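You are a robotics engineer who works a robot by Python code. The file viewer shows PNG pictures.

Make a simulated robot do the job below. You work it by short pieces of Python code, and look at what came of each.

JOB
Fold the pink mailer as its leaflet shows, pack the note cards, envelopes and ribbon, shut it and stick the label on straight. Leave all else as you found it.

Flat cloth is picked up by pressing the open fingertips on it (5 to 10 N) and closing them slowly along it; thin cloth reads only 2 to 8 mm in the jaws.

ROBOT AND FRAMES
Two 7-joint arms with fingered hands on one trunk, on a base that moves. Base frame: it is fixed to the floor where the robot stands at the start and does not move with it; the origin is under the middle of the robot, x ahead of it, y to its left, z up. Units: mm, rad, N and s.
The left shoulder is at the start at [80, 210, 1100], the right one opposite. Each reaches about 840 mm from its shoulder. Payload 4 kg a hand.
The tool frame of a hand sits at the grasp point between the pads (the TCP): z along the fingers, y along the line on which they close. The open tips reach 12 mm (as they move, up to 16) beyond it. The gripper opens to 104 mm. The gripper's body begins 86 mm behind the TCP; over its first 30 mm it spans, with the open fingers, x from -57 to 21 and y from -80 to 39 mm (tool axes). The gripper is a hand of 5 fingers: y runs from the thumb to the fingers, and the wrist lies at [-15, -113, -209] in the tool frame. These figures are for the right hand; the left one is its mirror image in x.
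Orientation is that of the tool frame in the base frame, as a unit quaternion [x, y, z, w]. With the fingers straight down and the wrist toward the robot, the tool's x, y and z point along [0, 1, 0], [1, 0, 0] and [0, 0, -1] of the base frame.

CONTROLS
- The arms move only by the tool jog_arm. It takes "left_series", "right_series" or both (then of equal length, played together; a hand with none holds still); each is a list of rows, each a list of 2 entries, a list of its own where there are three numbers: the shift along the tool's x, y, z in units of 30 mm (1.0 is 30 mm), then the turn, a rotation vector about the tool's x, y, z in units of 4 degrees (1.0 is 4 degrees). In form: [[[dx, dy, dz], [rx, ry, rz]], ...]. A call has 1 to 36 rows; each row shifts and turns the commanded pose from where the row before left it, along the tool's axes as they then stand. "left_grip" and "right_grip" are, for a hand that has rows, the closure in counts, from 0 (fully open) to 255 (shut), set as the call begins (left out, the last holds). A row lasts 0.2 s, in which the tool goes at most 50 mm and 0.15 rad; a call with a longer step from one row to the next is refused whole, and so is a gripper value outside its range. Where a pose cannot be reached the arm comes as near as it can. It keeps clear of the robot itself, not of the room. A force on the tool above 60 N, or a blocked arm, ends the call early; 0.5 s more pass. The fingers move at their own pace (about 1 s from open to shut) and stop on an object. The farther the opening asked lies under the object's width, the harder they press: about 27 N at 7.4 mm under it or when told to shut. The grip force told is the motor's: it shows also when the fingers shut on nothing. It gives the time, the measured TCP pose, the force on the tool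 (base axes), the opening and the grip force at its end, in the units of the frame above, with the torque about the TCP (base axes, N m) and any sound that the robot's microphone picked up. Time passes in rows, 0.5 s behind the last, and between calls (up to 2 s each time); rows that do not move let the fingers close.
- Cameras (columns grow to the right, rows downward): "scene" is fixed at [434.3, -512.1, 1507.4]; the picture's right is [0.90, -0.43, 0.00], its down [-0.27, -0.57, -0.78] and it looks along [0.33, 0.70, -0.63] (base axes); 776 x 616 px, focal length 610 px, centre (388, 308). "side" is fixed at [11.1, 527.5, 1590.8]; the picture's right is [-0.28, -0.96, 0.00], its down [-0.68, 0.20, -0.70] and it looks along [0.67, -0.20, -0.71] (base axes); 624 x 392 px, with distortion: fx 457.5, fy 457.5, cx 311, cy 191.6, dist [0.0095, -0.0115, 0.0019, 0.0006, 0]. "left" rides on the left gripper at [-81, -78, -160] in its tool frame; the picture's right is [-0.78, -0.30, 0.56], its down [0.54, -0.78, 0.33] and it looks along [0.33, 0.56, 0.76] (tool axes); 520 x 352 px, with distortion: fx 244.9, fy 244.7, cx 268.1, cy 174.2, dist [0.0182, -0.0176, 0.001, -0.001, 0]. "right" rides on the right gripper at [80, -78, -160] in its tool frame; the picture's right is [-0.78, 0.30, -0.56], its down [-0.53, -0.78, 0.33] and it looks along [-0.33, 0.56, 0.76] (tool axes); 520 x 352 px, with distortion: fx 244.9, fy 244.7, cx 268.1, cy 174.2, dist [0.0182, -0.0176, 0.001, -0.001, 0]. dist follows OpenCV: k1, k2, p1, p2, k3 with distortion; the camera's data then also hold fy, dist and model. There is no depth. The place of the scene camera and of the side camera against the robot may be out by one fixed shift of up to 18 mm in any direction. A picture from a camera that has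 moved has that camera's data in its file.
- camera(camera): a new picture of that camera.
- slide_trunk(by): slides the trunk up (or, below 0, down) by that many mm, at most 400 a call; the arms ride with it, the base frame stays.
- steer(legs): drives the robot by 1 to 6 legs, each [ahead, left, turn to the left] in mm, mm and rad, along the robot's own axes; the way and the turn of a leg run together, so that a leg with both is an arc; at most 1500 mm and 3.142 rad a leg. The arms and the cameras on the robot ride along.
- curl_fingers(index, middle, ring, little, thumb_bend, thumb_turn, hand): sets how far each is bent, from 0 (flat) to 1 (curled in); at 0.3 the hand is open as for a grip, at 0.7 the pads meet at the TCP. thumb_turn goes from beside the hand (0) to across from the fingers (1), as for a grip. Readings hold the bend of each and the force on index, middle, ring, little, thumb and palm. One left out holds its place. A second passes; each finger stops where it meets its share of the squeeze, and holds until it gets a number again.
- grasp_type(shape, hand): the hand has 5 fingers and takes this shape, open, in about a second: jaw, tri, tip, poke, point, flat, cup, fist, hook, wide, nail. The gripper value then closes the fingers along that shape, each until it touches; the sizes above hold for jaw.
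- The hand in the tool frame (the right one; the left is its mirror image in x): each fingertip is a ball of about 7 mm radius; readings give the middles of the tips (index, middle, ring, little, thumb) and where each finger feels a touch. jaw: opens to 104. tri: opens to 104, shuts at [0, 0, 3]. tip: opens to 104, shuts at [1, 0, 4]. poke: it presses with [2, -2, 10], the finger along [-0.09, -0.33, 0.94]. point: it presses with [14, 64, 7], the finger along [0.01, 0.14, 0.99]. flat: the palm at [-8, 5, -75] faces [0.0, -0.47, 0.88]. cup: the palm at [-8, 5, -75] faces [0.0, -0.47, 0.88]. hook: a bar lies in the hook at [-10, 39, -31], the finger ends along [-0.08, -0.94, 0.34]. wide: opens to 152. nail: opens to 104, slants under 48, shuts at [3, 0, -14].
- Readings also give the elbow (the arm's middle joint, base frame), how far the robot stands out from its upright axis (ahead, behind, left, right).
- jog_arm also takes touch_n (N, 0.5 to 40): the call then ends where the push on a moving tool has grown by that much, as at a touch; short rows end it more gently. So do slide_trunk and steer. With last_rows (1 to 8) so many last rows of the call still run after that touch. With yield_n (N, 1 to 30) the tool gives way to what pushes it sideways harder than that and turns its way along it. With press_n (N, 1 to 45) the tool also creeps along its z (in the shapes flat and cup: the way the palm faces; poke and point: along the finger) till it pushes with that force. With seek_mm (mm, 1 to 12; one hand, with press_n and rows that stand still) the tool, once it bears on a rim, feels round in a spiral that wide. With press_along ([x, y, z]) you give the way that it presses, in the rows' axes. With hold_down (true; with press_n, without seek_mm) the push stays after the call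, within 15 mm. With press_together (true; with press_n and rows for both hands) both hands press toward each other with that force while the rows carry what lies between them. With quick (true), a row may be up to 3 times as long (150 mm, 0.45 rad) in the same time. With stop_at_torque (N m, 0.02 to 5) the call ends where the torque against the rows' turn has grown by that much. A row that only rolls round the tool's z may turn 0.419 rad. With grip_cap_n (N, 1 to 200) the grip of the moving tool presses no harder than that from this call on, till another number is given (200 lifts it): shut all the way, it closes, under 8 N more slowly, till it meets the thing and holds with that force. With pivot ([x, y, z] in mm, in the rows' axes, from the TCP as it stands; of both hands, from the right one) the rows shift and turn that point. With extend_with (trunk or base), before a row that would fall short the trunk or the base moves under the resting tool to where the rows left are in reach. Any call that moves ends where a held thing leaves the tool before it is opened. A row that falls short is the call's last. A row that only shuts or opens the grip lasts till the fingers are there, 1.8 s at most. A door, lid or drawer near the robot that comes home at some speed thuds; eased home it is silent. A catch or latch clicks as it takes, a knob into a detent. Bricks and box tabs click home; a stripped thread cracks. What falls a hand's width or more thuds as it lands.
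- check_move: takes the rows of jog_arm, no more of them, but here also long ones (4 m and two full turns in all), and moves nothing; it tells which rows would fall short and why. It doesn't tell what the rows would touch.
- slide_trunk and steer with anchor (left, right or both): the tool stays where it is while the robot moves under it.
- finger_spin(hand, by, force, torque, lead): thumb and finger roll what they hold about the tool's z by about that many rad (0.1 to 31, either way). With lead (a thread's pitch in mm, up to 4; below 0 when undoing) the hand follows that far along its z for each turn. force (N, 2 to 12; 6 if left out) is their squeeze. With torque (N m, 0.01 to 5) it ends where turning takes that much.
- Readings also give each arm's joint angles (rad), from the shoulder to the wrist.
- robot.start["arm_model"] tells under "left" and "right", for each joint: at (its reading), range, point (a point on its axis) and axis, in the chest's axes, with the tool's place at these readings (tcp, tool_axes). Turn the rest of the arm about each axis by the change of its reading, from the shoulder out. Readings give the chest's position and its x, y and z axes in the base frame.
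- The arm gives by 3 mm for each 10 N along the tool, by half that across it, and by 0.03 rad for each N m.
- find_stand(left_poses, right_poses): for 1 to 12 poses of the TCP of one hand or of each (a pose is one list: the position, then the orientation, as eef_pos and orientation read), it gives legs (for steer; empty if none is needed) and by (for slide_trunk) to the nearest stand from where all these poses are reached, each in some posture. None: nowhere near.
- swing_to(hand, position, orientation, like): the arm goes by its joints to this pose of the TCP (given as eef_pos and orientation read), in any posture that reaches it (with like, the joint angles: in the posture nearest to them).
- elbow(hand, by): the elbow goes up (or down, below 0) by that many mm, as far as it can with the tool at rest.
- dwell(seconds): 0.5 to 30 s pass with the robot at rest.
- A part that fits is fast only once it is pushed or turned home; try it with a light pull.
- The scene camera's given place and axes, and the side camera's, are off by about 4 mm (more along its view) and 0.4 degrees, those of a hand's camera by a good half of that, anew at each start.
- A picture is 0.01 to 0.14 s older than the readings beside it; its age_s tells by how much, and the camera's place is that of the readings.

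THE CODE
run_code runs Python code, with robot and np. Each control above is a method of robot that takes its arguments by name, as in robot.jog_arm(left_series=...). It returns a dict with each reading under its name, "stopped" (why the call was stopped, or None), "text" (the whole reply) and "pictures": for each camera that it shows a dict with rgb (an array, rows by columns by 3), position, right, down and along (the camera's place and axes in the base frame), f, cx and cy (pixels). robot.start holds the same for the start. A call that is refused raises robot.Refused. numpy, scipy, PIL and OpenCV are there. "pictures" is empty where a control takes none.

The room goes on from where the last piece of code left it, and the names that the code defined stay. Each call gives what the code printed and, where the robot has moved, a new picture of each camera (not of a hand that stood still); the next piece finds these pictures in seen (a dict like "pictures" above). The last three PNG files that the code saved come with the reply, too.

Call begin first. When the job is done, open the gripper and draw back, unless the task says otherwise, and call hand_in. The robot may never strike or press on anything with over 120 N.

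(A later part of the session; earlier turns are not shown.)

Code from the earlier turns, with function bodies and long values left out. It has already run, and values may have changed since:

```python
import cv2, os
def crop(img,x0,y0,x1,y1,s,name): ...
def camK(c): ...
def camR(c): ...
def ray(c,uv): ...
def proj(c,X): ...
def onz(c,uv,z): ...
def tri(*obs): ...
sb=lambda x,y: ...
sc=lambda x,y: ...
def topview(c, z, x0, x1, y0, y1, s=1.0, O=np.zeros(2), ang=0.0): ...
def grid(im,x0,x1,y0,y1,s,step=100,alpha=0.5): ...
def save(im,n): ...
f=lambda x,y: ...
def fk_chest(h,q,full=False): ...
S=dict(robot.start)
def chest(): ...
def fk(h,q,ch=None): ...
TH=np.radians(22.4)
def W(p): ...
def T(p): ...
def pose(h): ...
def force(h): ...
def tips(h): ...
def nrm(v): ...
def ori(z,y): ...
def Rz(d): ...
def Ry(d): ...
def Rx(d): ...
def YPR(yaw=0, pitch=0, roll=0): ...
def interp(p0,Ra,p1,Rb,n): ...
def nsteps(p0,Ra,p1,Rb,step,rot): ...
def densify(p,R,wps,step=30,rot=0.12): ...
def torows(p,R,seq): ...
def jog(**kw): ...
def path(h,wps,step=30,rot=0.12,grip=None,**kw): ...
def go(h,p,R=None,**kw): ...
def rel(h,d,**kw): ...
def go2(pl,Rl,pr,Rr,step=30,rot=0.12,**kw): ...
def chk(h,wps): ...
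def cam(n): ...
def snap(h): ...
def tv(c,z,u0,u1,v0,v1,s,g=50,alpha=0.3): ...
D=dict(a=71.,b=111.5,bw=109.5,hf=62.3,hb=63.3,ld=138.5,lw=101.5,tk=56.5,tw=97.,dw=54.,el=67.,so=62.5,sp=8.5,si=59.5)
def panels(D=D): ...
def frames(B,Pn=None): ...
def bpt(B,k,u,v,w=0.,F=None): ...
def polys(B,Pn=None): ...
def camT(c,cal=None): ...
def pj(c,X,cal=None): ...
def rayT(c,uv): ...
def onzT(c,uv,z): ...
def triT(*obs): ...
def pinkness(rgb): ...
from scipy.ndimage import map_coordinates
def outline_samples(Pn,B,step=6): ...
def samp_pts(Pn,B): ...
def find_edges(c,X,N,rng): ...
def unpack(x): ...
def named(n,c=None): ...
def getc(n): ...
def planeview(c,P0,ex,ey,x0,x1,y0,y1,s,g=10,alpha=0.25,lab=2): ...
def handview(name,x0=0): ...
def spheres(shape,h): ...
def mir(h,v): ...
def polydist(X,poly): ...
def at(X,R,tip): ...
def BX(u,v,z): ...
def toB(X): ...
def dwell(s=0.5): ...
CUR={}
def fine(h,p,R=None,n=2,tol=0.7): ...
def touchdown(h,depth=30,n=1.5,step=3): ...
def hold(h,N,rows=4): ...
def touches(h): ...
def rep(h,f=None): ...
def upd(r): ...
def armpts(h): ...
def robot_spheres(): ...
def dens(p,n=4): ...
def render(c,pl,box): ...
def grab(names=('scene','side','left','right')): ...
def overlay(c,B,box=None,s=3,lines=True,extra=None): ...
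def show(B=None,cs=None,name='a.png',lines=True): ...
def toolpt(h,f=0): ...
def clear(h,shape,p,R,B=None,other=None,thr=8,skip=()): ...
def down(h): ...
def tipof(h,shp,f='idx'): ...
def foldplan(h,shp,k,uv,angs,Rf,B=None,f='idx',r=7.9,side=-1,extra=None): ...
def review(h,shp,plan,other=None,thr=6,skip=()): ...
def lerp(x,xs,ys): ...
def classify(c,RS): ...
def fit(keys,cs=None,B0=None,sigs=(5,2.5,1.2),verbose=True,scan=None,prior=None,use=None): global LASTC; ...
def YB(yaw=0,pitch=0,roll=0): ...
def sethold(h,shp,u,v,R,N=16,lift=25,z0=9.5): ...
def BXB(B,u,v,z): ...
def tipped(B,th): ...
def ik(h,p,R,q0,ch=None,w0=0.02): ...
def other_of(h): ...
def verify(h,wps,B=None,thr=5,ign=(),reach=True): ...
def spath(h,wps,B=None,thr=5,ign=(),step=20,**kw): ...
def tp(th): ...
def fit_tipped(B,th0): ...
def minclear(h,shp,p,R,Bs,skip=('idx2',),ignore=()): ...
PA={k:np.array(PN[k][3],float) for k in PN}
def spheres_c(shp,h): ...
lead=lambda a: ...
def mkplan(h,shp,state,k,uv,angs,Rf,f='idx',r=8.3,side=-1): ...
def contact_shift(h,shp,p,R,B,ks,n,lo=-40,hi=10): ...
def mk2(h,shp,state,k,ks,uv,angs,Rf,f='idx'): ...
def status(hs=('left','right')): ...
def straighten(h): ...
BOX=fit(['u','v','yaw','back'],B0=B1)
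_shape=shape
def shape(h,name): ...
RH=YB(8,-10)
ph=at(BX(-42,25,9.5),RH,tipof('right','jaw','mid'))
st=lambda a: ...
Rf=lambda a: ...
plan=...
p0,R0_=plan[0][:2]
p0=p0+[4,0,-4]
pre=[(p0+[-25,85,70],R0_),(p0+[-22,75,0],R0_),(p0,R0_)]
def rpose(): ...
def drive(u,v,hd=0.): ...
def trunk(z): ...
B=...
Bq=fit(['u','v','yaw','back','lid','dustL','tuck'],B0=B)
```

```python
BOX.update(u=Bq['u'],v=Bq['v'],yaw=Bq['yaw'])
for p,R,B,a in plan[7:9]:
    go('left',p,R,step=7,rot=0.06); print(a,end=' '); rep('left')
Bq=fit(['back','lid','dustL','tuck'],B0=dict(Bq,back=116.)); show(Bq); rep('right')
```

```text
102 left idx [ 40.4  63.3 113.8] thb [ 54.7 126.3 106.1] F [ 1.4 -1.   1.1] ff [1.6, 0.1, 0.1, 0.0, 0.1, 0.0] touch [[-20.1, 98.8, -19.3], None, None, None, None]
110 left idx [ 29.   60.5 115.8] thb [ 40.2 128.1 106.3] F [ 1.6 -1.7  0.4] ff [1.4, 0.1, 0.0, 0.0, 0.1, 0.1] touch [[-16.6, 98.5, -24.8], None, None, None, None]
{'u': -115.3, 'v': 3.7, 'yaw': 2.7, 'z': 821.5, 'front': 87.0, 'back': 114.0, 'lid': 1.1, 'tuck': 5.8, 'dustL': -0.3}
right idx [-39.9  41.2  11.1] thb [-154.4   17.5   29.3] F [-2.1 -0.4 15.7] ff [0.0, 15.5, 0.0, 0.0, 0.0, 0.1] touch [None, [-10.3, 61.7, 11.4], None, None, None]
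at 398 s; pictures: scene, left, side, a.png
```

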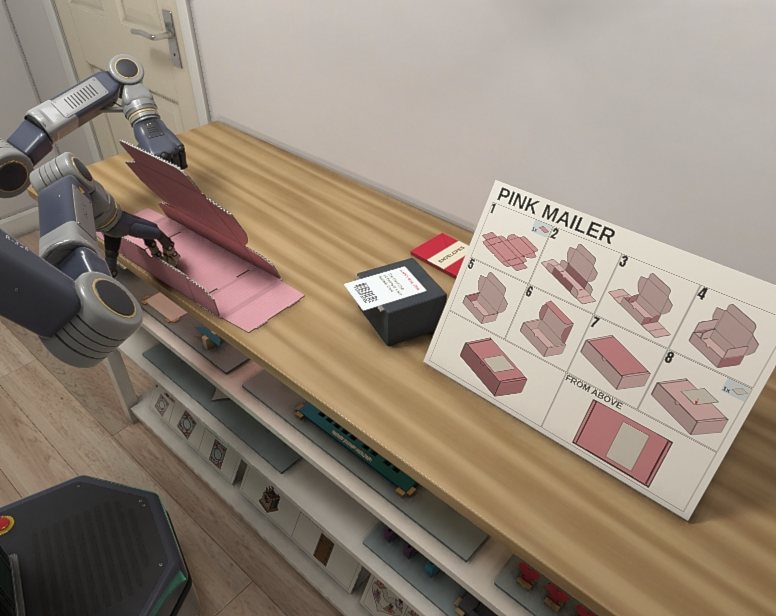

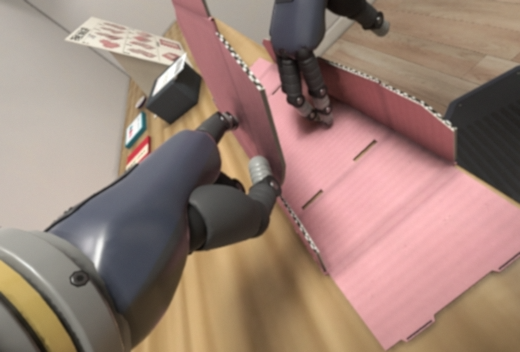

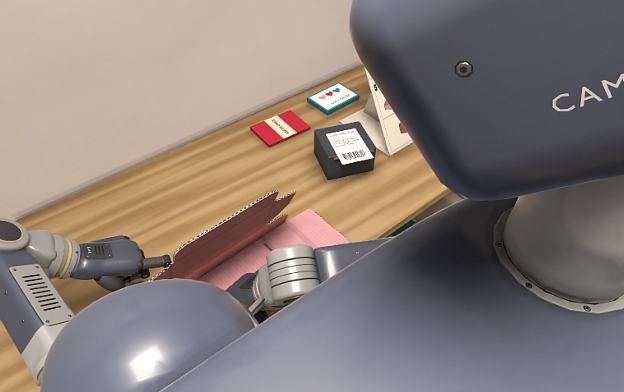

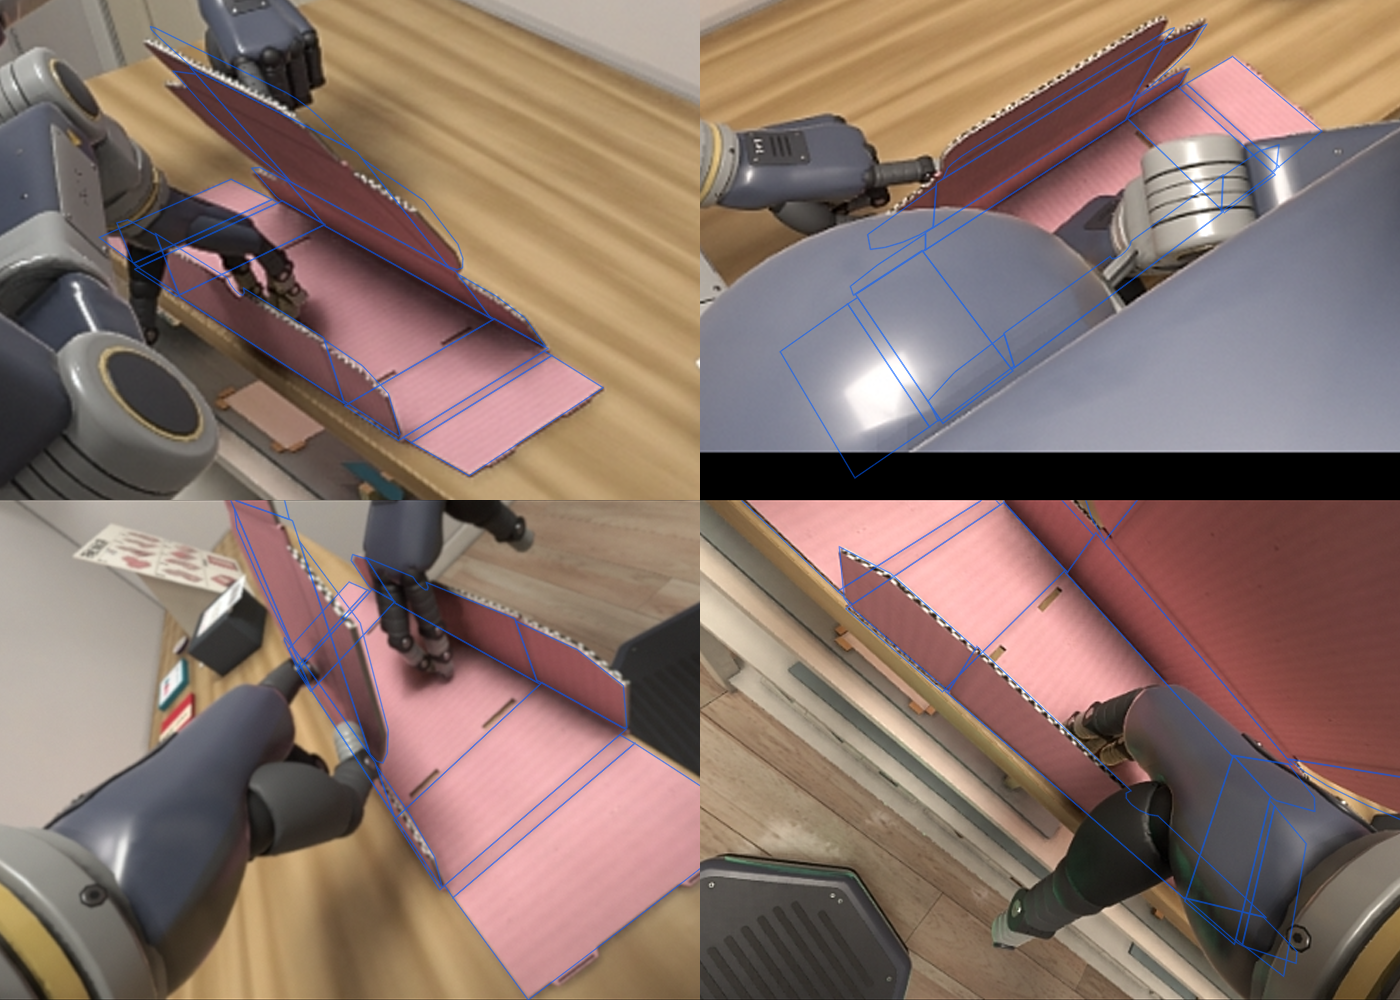

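```python
pa=mk2('left','long',st,'lid',('lid','dustL'),(72+120,62),[114],Rf)[0]
go('left',pa[0],pa[1],step=5); rep('left'); dwell(1); rep('right')
path('left',[(p,R) for p,R,_,_ in plan[7:2:-1]],step=8); rep('left')
BOX=fit(['u','v','yaw','back','lid','dustL','tuck','dustR'],B0=dict(BOX,back=88.)); show()
```

```text
left idx [ 19.3  68.6 106.4] thb [ 34.9 128.3 104.5] F [ 1.6 -0.3  0.3] ff [1.5, 0.0, 0.1, 0.0, 0.1, 0.1] touch [[-22.1, 95.7, -16.9], None, None, None, None]
right idx [-39.9  41.3  11.4] thb [-154.5   17.5   29.4] F [-1.4 -0.5 16. ] ff [0.1, 15.7, 0.0, 0.0, 0.0, 0.0] touch [None, [-10.5, 62.1, 10.7], None, None, None]
left idx [117.7  63.3 119.9] thb [115.5 122.7  90.7] F [-0.  -0.1 -0.2] ff [0.0, 0.0, 0.0, 0.0, 0.1, 0.0] touch None
{'u': -114.6, 'v': 3.7, 'yaw': 2.7, 'z': 821.5, 'front': 87.0, 'back': 85.1, 'lid': -0.7, 'tuck': 3.3, 'dustL': 1.0, 'dustR': -0.9}
at 403 s; pictures: scene, left, side, a.png
```

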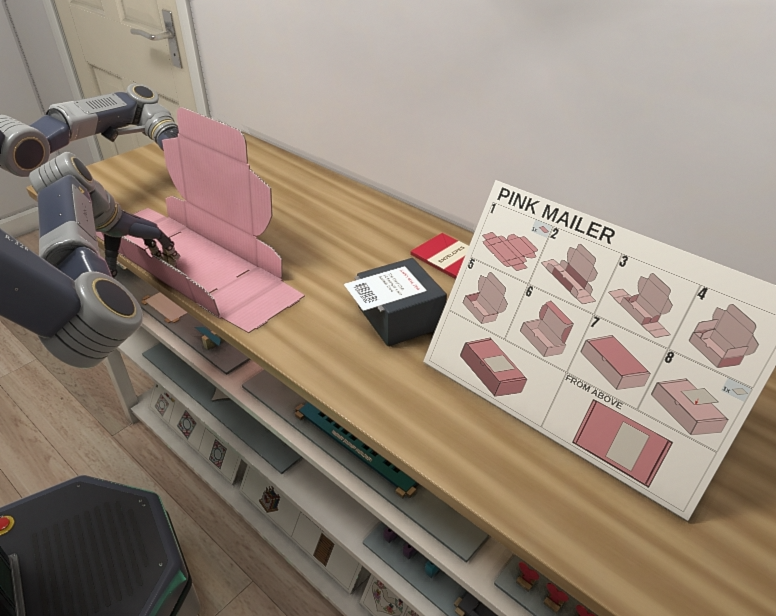

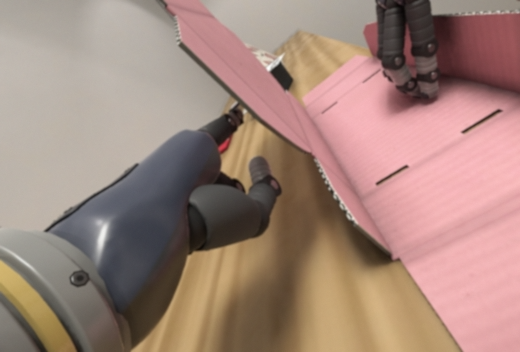

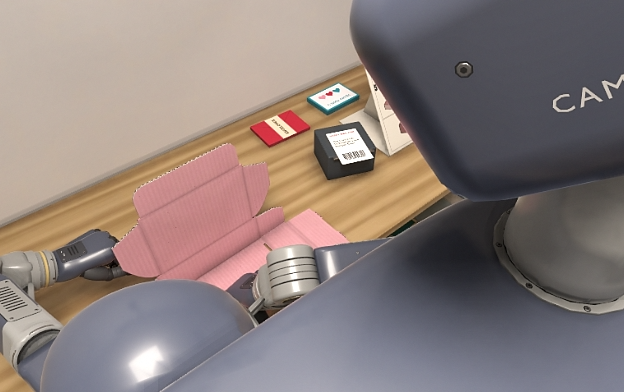

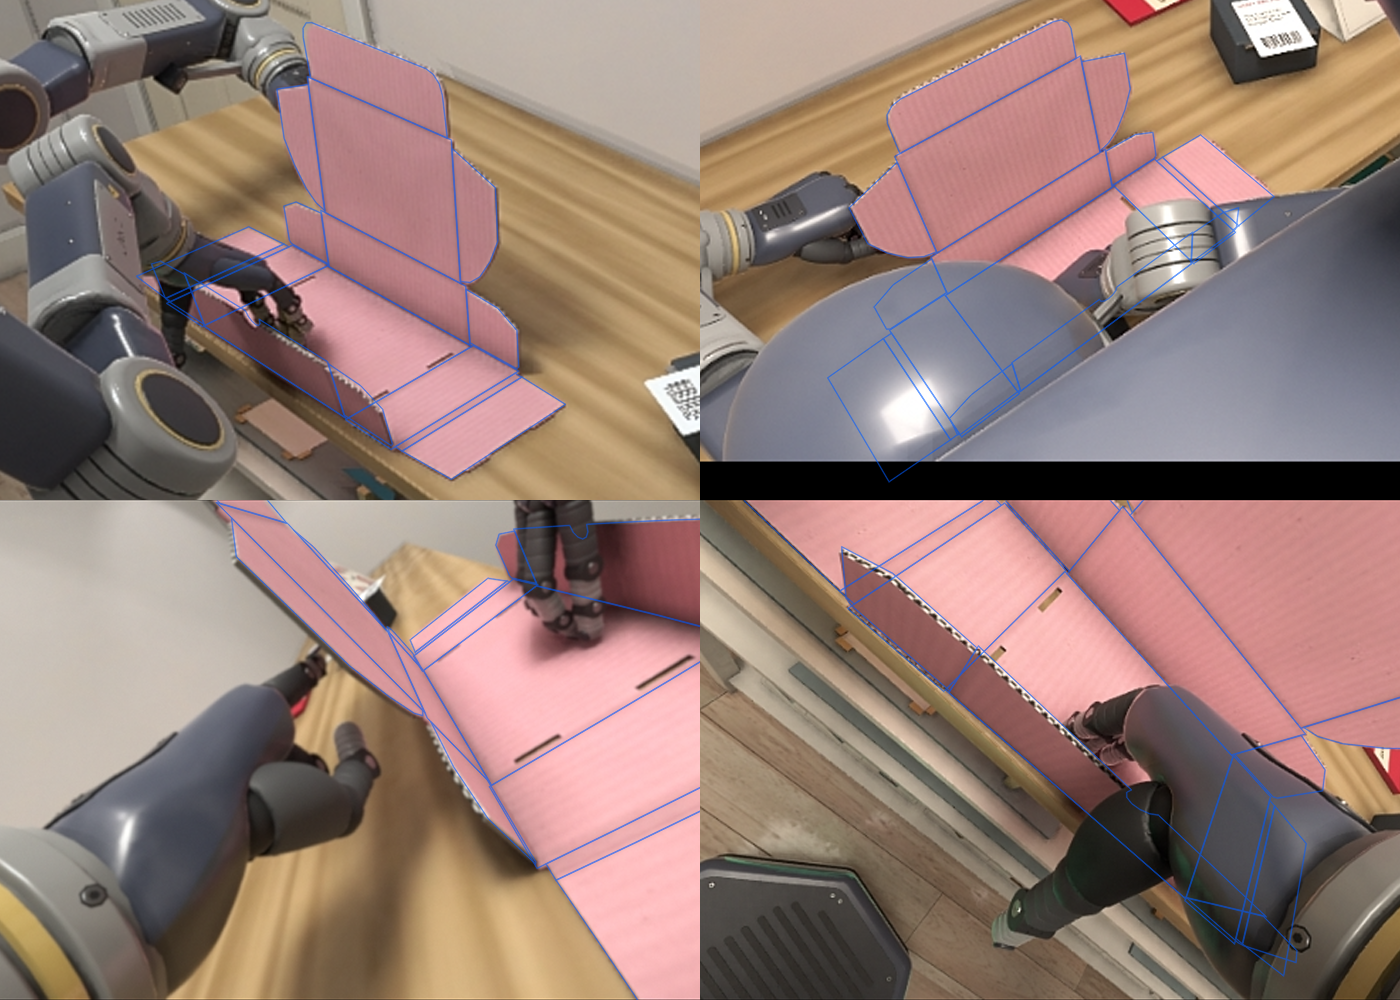

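```python
BOX.update(lid=0.,tuck=0.,dustL=0.,dustR=0.)
pa=mk2('left','long',st,'lid',('lid','dustL'),(72+120,62),[119],Rf)[0]
path('left',[(p,R) for p,R,_,_ in plan[4:9]]+[pa[:2]],step=7,rot=0.06); rep('left'); dwell(1); rep('right')
path('left',[(p,R) for p,R,_,_ in plan[7:2:-1]],step=8); rep('left')
rel('left',[-5,110,10],step=15)
BOX=fit(['u','v','yaw','back'],B0=dict(BOX,back=88.)); show()
```

```text
left idx [ 11.8  60.5 105.3] thb [ 23.5 125.5 100.3] F [ 2.1 -0.7  1.7] ff [1.5, 0.0, 0.0, 0.0, 0.0, 0.0] touch [[-17.3, 97.9, -21.5], None, None, None, None]
right idx [-41.5  41.1  10.1] thb [-156.1   17.6   28.1] F [-1.  -0.4 16.4] ff [0.0, 15.8, 0.0, 0.1, 0.0, 0.0] touch [None, [-9.7, 61.7, 11.1], None, None, None]
left idx [113.3  60.6 119.2] thb [112.  119.8  91.3] F [ 0.1 -0.3 -0.3] ff [0.1, 0.0, 0.0, 0.1, 0.1, 0.0] touch None
{'u': -113.9, 'v': 3.6, 'yaw': 2.7, 'z': 821.5, 'front': 87.0, 'back': 93.1}
at 414 s; pictures: scene, left, side, a.png
```

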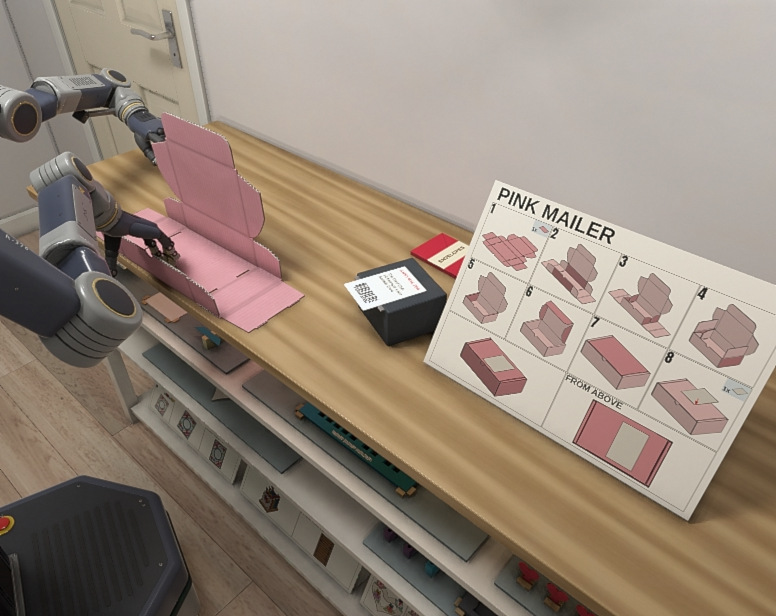

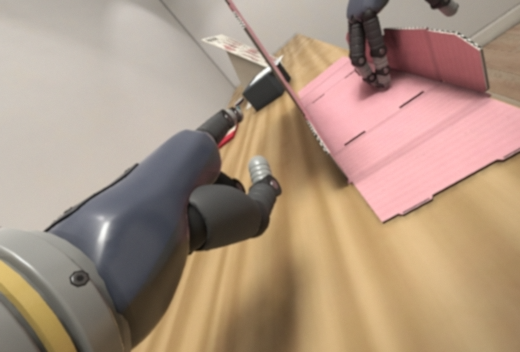

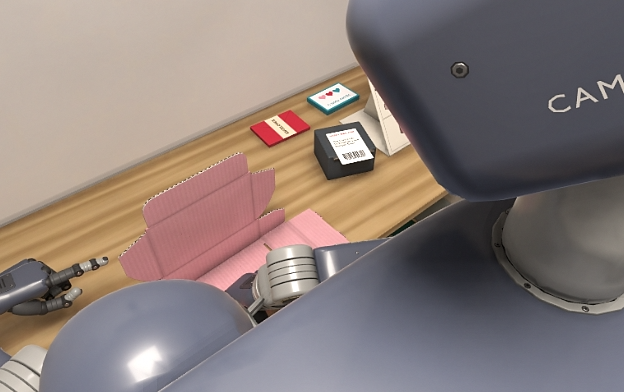

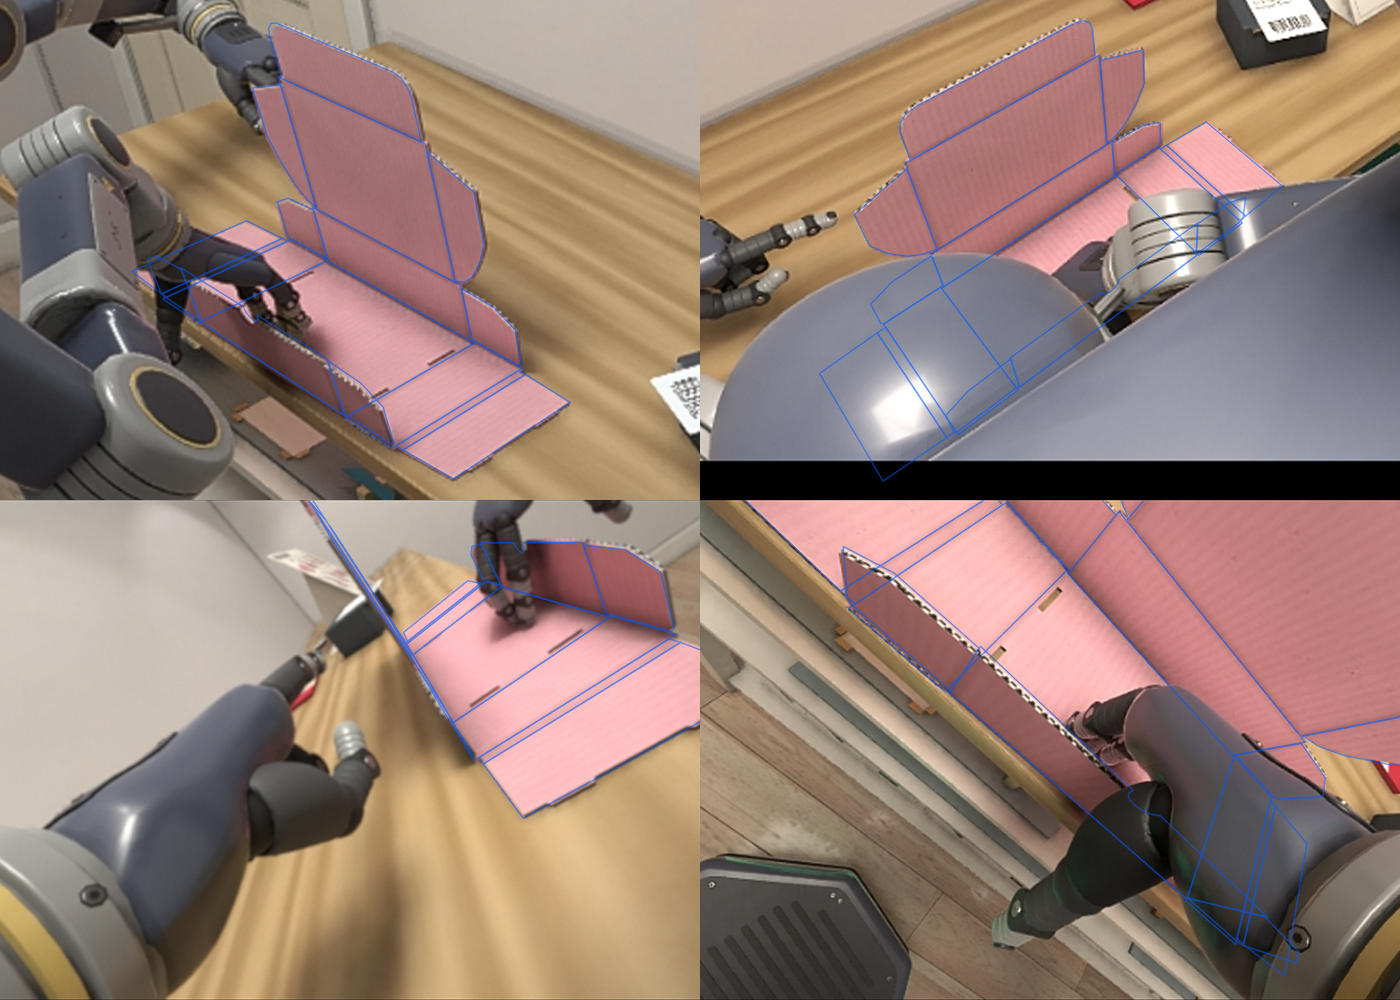

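```python
def earplan(h,k,angs,Rf,z=24,r=52):
    g=-1 if k[3]=='F' else 1; s=1 if k[4]=='L' else -1
    return mkplan(h,CUR[h],lambda a:dict(BOX,**{k:a}),k,(g*(D['a']+z),s*(D['bw']+r)),angs,Rf,r=8.5)
RfB=lambda a: YB(lerp(a,[0,40,90,125],[-108,-100,-70,-55]),lerp(a,[0,60,125],[-8,-8,-5]))
angs=[-12,0,15,30,45,60,75,90,100,110,118,124]
planB=earplan('left','earBL',angs,RfB); review('left','long',planB,other_of('left'),skip=('idx2',))
RfF=lambda a: YB(lerp(a,[0,40,90,125],[-50,-60,-85,-95]),-12)
planF=earplan('left','earFL',angs,RfF); review('left','long',planF,other_of('left'),skip=('idx2',))
print(chk('left',[(p,R) for p,R,_,_ in planB]))
```

```text
-12 [  6. 260. 835.] {'earBL': ('idx1', 2.0)}
0 [ -5. 262. 834.] {'earBL': ('idx1', 4.0)}
15 [-23. 264. 834.] {'earBL': ('idx1', 5.9)}
30 [-41. 261. 833.] {}
45 [-62. 256. 832.] {}
60 [-87. 248. 832.] {}
75 [-109.  236.  830.] {}
90 [-128.  219.  829.] {}
100 [-136.  207.  828.] {}
110 [-141.  195.  827.] {}
118 [-144.  186.  826.] {}
124 [-146.  178.  826.] {}
-12 [-273.  240.  840.] {'earFL': ('idx1', 3.8)}
0 [-262.  243.  840.] {'earFL': ('idx1', 5.3)}
15 [-243.  248.  841.] {}
30 [-224.  249.  842.] {}
45 [-203.  247.  842.] {}
60 [-180.  242.  843.] {}
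75 [-160.  234.  843.] {}
90 [-142.  222.  844.] {}
100 [-136.  213.  844.] {}
110 [-131.  203.  844.] {}
118 [-129.  196.  843.] {}
124 [-127.  190.  843.] {}
every row is in reach
left fingertips at the last pose, as now bent (base frame): [[497.0, 606.0, 840.0], [422.0, 676.0, 882.0], [427.0, 690.0, 888.0], [434.0, 700.0, 892.0], [439.0, 635.0, 849.0]]
at 414 s; pictures: scene, side
```

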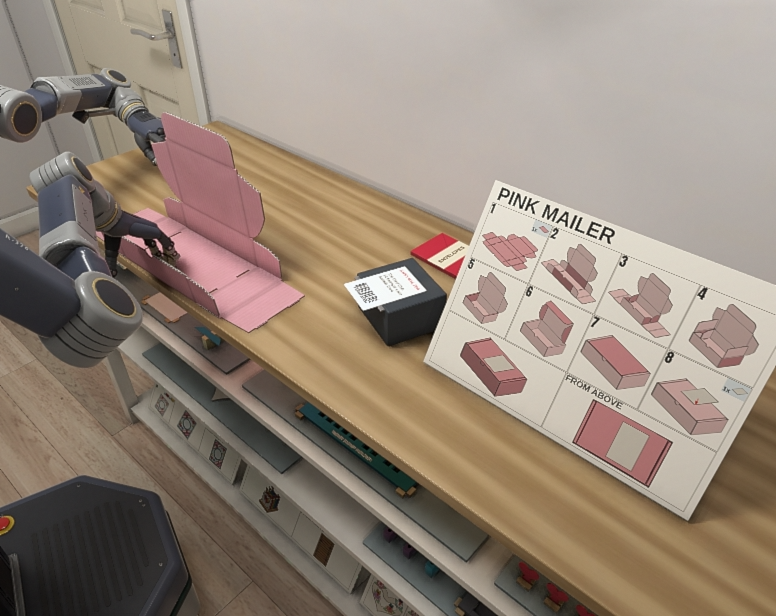

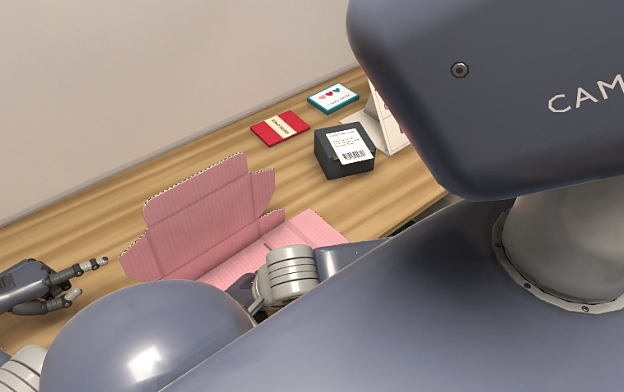

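```python
from scipy.optimize import brentq
def implied(h,k,a0,B=None,f=0,r=8.5,panel=None):
    B=B or BOX; X=tips(h)[f]
    def g(a):
        R,t=frames(dict(B,**{k:a}))[panel or k]; return (R.T@(X-t))[2]+r
    try: return round(brentq(g,a0-35,a0+35),1)
    except Exception: return None
def runplan(h,k,plan,step=7,every=True,panel=None):
    for p,R,B,a in plan:
        go(h,p,R,step=step,rot=0.08)
        if every: print(a,'imp',implied(h,k,a,B,panel=panel),'tip',toB(tips(h)[0]).round(),'F',force(h).round(1),'ff',S[h+'_finger forces'])
p0,R0_=planB[0][:2]
spath('left',[(p0+[5,40,0],R0_),(p0,R0_)])
runplan('left','earBL',planB[1:-1])
Bq=dict(BOX,earBL=118); cs=grab(); show(Bq,cs)
```

```text
0 imp -0.7 tip [ 80. 163.  25.] F [ 0.2 -0.2 -0.1] ff [0.0, 0.0, 0.1, 0.0, 0.0, 0.0]
15 imp 17.6 tip [ 62. 164.  24.] F [ 1.1  0.1 -0.2] ff [0.9, 0.0, 0.1, 0.1, 0.0, 0.0]
30 imp 31.2 tip [ 52. 156.  27.] F [ 0.9 -0.6 -0.1] ff [1.1, 0.0, 0.0, 0.1, 0.1, 0.0]
45 imp 47.5 tip [ 37. 152.  23.] F [ 0.1  0.7 -0.1] ff [0.6, 0.0, 0.1, 0.0, 0.1, 0.1]
60 imp 47.4 tip [ 40. 149.  21.] F [ 1.1  0.8 -0.5] ff [0.6, 0.0, 0.0, 0.1, 0.1, 0.0]
75 imp 76.9 tip [ 15. 131.  25.] F [-0.3  0.4 -0.4] ff [0.5, 0.0, 0.1, 0.1, 0.0, 0.1]
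90 imp 94.6 tip [ 16. 114.  24.] F [-0.4 -0.2 -0.2] ff [0.4, 0.0, 0.1, 0.0, 0.0, 0.1]
100 imp 97.3 tip [ 15. 111.  20.] F [-0.8  0.2  0.1] ff [0.4, 0.0, 0.0, 0.0, 0.0, 0.1]
110 imp 116.0 tip [21. 95. 33.] F [-1.4  1.1  0.4] ff [0.8, 0.0, 0.0, 0.0, 0.0, 0.0]
118 imp 110.7 tip [ 9. 95. 14.] F [0.8 0.  0.6] ff [0.7, 0.1, 0.1, 0.0, 0.0, 0.0]
at 430 s; pictures: scene, left, side, a.png
```

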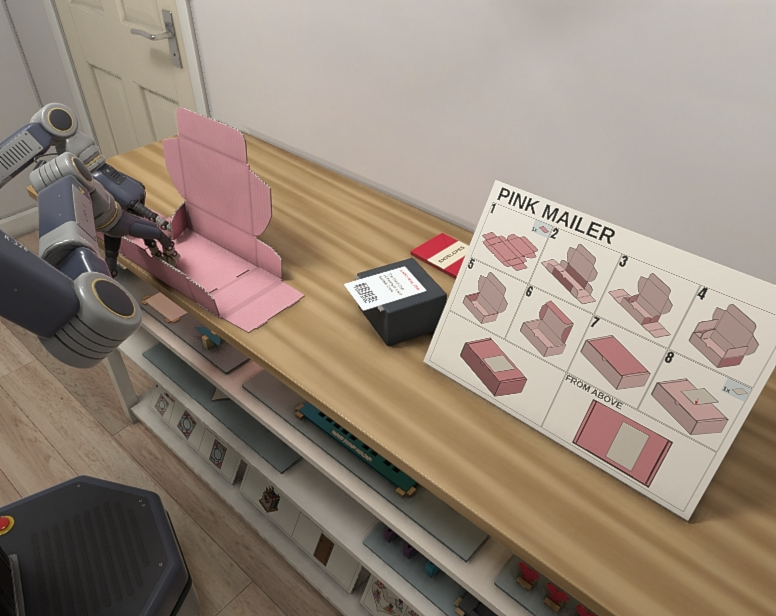

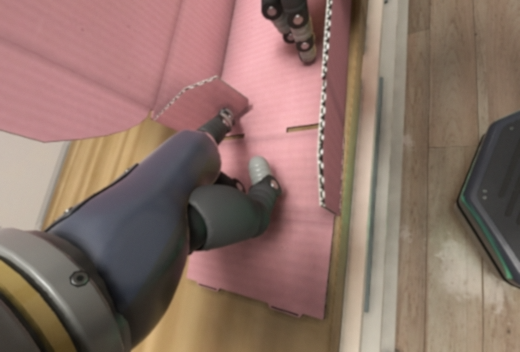

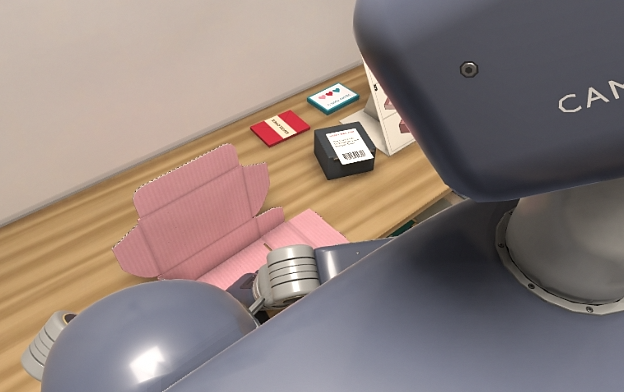

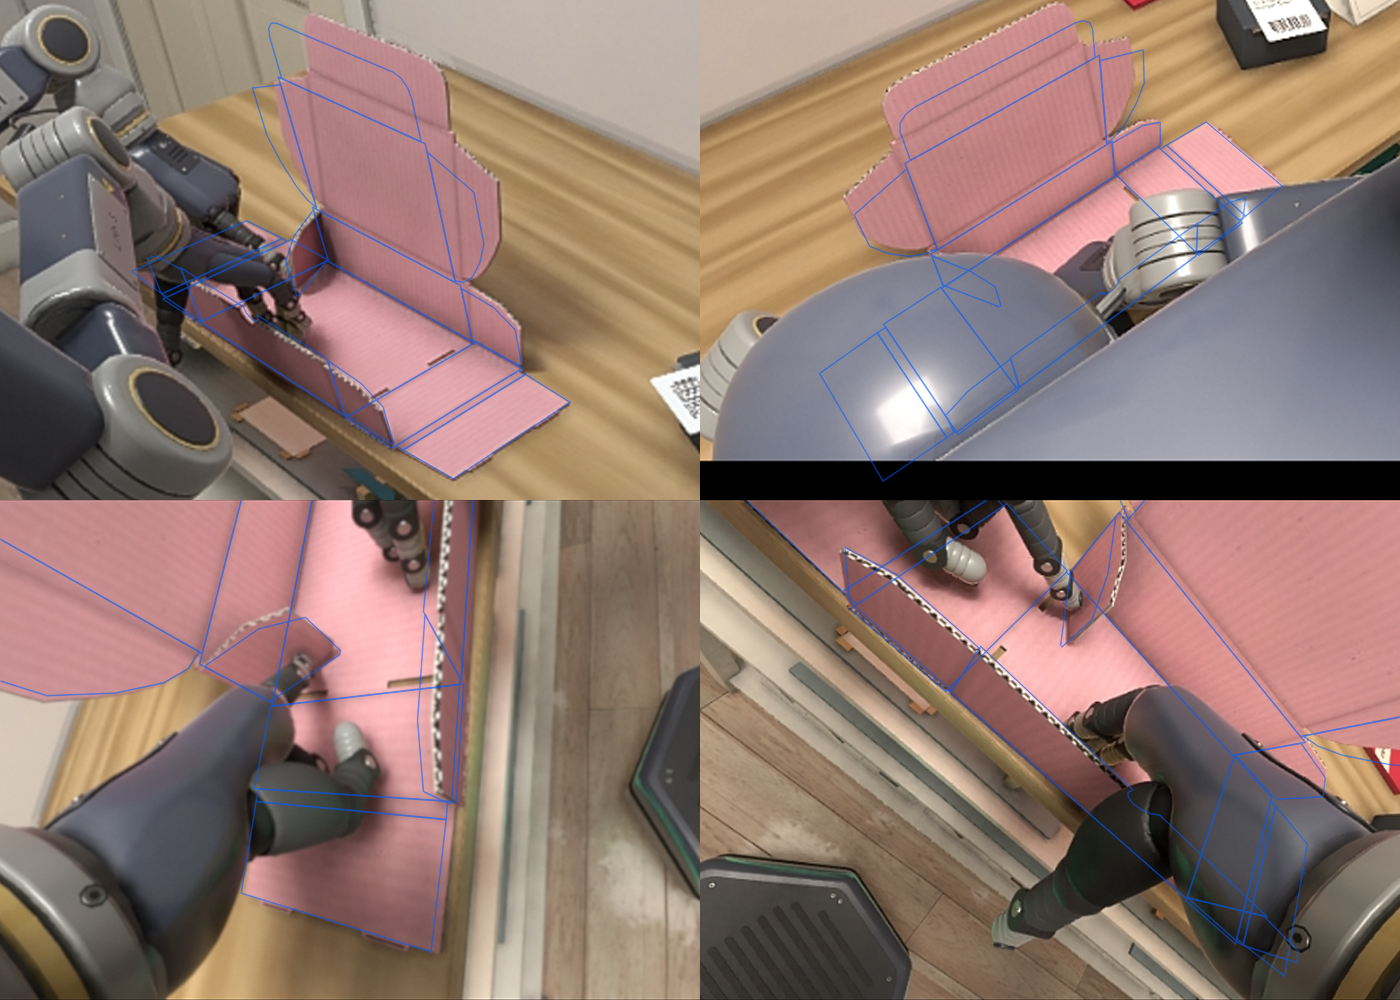

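```python
def flute(c):
    x=c['rgb'].astype(np.float32); g=x[...,1]
    sat=(x[...,0]-x[...,1])/(x[...,0]+10)
    hp=np.abs(cv2.GaussianBlur(g,(0,0),0.6)-cv2.GaussianBlur(g,(0,0),1.8))
    return cv2.GaussianBlur(np.minimum(hp,35),(0,0),1.2)
def topedge(k):
    P_=PA[k]
    if k=='front': pts=[P_[2],P_[3],None,P_[-2],P_[-1]]
    elif k.startswith('ear'): pts=[P_[3],P_[4],P_[5]]
    elif k.startswith('inner'): pts=[P_[1],P_[2],P_[3],P_[0]]
    elif k.startswith('side'): pts=[P_[0],P_[3],None,P_[1],P_[2]]
    elif k=='tuck': pts=list(P_[1:-1])
    elif k.startswith('dust'): pts=list(P_)
    out=[]
    for a,b in zip(pts[:-1],pts[1:]):
        if a is None or b is None: continue
        n=max(2,int(np.linalg.norm(b-a)/2)); out+=[a+(b-a)*t for t in np.arange(n)/n]
    return np.c_[np.array(out),np.zeros(len(out))]
def escan(k,lo,hi,cs=None,B=None,panel=None,verbose=True):
    cs=cs or LASTC; B=B or BOX; E=topedge(panel or k); an=np.arange(lo,hi+0.1,0.5); tot=np.zeros(len(an)); res={}
    for c in cs:
        fl=flute(c); sc=[]
        for a in an:
            R,t=frames(dict(B,**{k:a}))[panel or k]; uv=pj(c,E@R.T+t); sc.append(map_coordinates(fl,[uv[:,1],uv[:,0]],order=1,cval=0).mean())
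        sc=np.array(sc); tot+=sc-np.median(sc); res[c['name']]=(float(an[np.argmax(sc)]),round(float(sc.max()-np.median(sc)),1))
    if verbose: print(k,float(an[np.argmax(tot)]),res)
    return float(an[np.argmax(tot)])
path('left',[(p,R) for p,R,_,_ in planB[9:4:-1]],step=8); rel('left',[-10,30,60],step=15)
BOX['earBL']=88.
BOX=fit(['u','v','yaw','back']); escan('earBL',60,120); escan('front',70,105); show()
```

```text
{'u': -113.9, 'v': 3.0, 'yaw': 2.6, 'z': 821.5, 'front': 87.0, 'back': 85.3, 'earBL': 88.0}
earBL 83.5 {'scene': (84.5, 5.6), 'side': (120.0, 0.5), 'left': (80.5, 7.3), 'right': (84.0, 16.5)}
front 85.0 {'scene': (84.5, 4.7), 'side': (79.0, 1.9), 'left': (105.0, 1.2), 'right': (85.5, 8.4)}
at 435 s; pictures: scene, left, side, a.png
```

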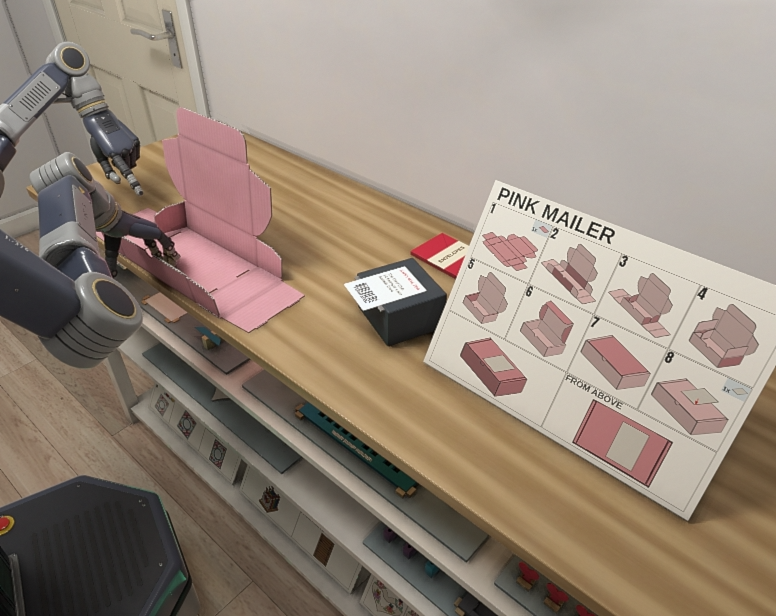

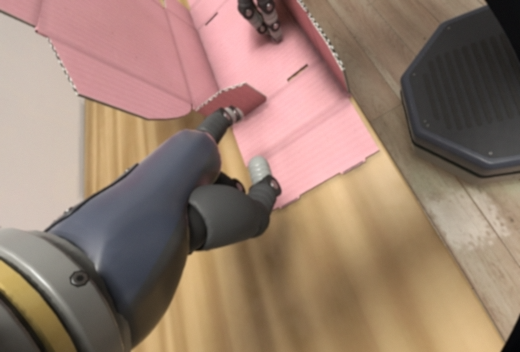

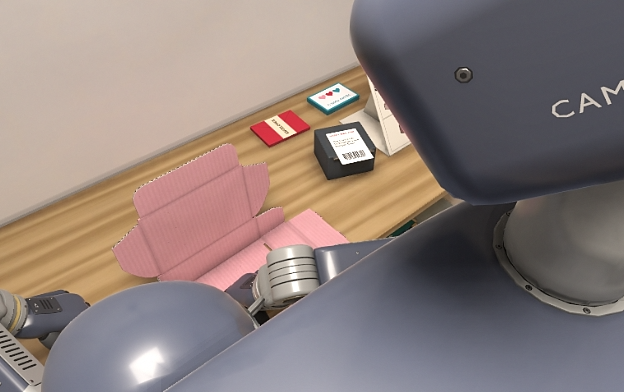

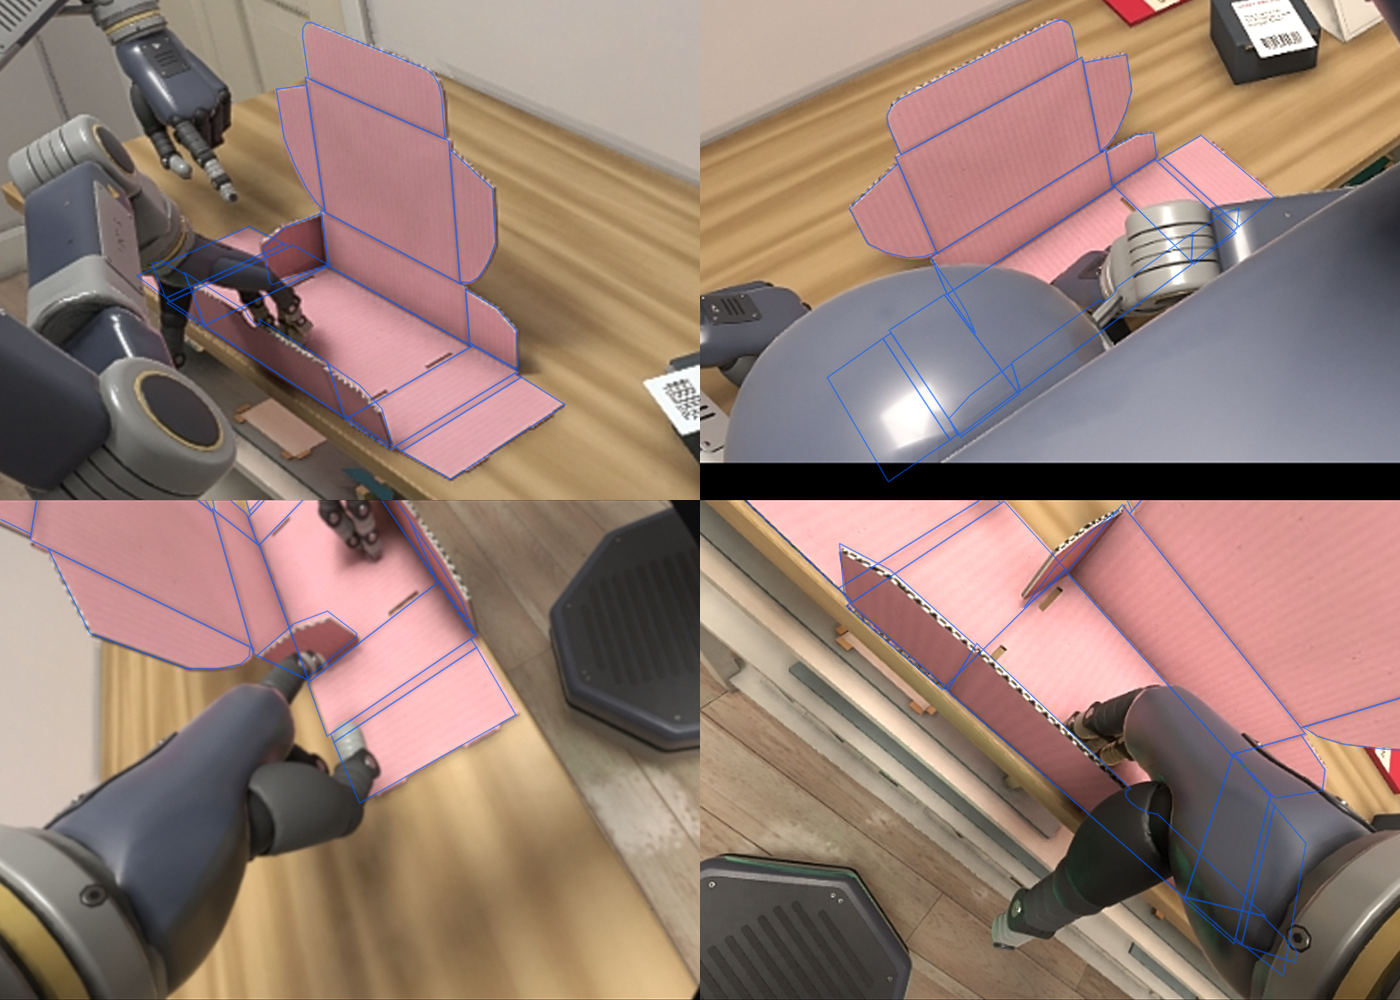

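```python
BOX['front']=85.; BOX['earBL']=84.
planB=earplan('left','earBL',[75,90,105,118,127],RfB)
p0,R0_=planB[0][:2]
spath('left',[(p0+[0,10,25],R0_),(p0,R0_)],thr=1)
path('left',[q[:2] for q in planB[1:]],step=6); dwell(0.7); rep('left')
cs=grab(('scene','right')); escan('earBL',100,140,cs)
path('left',[q[:2] for q in planB[-2::-1]],step=8); rel('left',[-15,30,70],step=15)
LASTC=grab(); BOX['earBL']=escan('earBL',60,120)
planF=earplan('left','earFL',[-12,0,15,30,45,60,75,90,105,118,126],RfF); p0,R0_=planF[0][:2]
print(verify('left',[(p0+[-5,20,90],R0_),(p0+[-5,10,0],R0_),(p0,R0_)]),chk('left',[(p0+[-5,20,90],R0_)]+[q[:2] for q in planF]))
review('left','long',planF,other_of('left'),skip=('idx2',))
```

```text
left idx [25.1 87.3 26.3] thb [-15.1 135.7  37. ] F [0.4 0.3 0.5] ff [0.6, 0.0, 0.0, 0.2, 0.1, 0.1] touch [[-9.0, 103.4, -22.4], None, None, None, None]
earBL 127.5 {'scene': (125.5, 3.8), 'right': (127.5, 11.1)}
earBL 94.0 {'scene': (94.5, 5.3), 'side': (120.0, 0.3), 'left': (92.5, 3.9), 'right': (94.5, 18.8)}
left hand would fall short: row 1 (row 1: the arm would meet the robot's body; short by 28.0 mm and 0.087 rad; another posture of the arm reaches the last pose; with extend_with the robot looks for a place from which the rows are in reach)
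False left hand would fall short: row 1 (row 1: the arm would meet the robot's body; short by 28.0 mm and 0.087 rad; another posture of the arm reaches the last pose; with extend_with the robot looks for a place from which the rows are in reach)
left fingertips at the last pose, as now bent (base frame): [[455.0, 583.0, 850.0], [444.0, 679.0, 904.0], [458.0, 686.0, 910.0], [469.0, 689.0, 914.0], [429.0, 641.0, 866.0]]
-12 [-273.  240.  839.] {'earFL': ('idx1', 3.3)}
0 [-263.  243.  840.] {'earFL': ('idx1', 4.8)}
15 [-243.  248.  841.] {}
30 [-224.  248.  842.] {}
45 [-204.  246.  843.] {}
60 [-181.  242.  844.] {}
75 [-160.  233.  845.] {}
90 [-142.  221.  845.] {}
105 [-134.  207.  845.] {}
118 [-129.  195.  845.] {}
126 [-128.  188.  845.] {}
at 445 s; pictures: scene, left, side
```

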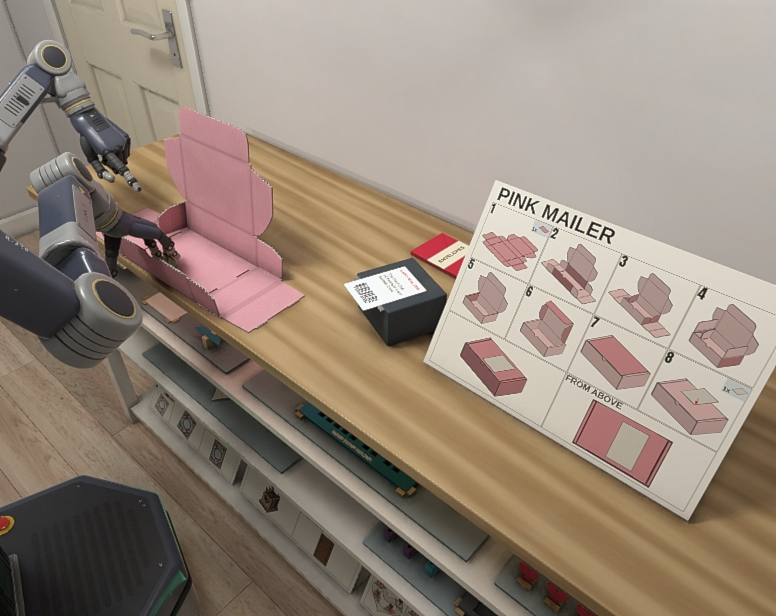

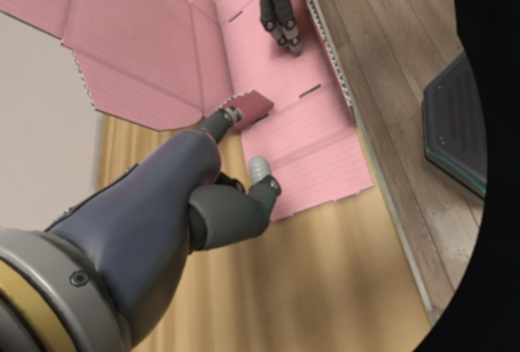

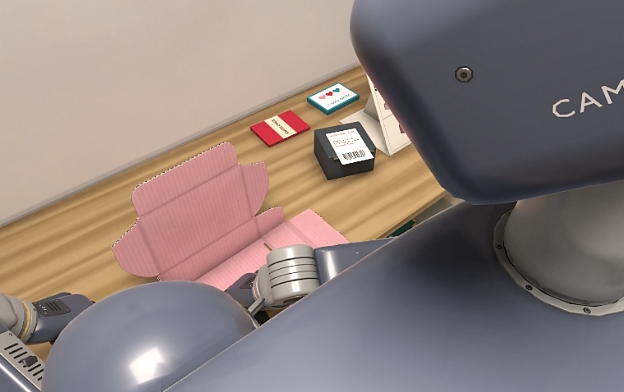

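```python
planF=earplan('left','earFL',[-12,0,15,30,45,60,75,90,105,118,125],RfF); p0,R0_=planF[0][:2]
wl=[(np.array([-160,330,900.]),YB(-60,-8)),(p0+[10,95,10],R0_),(p0+[-3,45,0],R0_),(p0,R0_)]
spath('left',wl)
path('left',[q[:2] for q in planF[1:]],step=6,rot=0.08); dwell(0.7); rep('left')
cs=grab(('scene','right','left')); escan('earFL',100,140,cs)
path('left',[q[:2] for q in planF[-2:-6:-1]],step=8); rel('left',[10,40,70],step=15)
BOX['earFL']=90.
BOX=fit(['u','v','yaw','back']); BOX['earFL']=escan('earFL',60,120); escan('front',70,105); show()
```

```text
left idx [-26.6  89.7  21.7] thb [-25.1 149.9  40.2] F [0.7 0.5 1. ] ff [0.8, 0.0, 0.0, 0.1, 0.1, 0.0] touch [[-18.5, 101.3, -20.3], None, None, None, None]
earFL 131.0 {'scene': (107.0, 1.4), 'right': (130.5, 12.1), 'left': (137.5, 9.5)}
{'u': -118.6, 'v': 4.8, 'yaw': 4.4, 'z': 821.5, 'front': 85.0, 'back': 83.6, 'earFL': 90.0, 'earBL': 94.0}
earFL 78.0 {'scene': (98.0, 1.3), 'side': (90.0, 0.0), 'left': (77.0, 6.8), 'right': (78.0, 19.6)}
front 79.0 {'scene': (79.0, 9.0), 'side': (80.5, 1.8), 'left': (78.5, 2.2), 'right': (79.0, 8.0)}
at 462 s; pictures: scene, right, left, side, a.png
```

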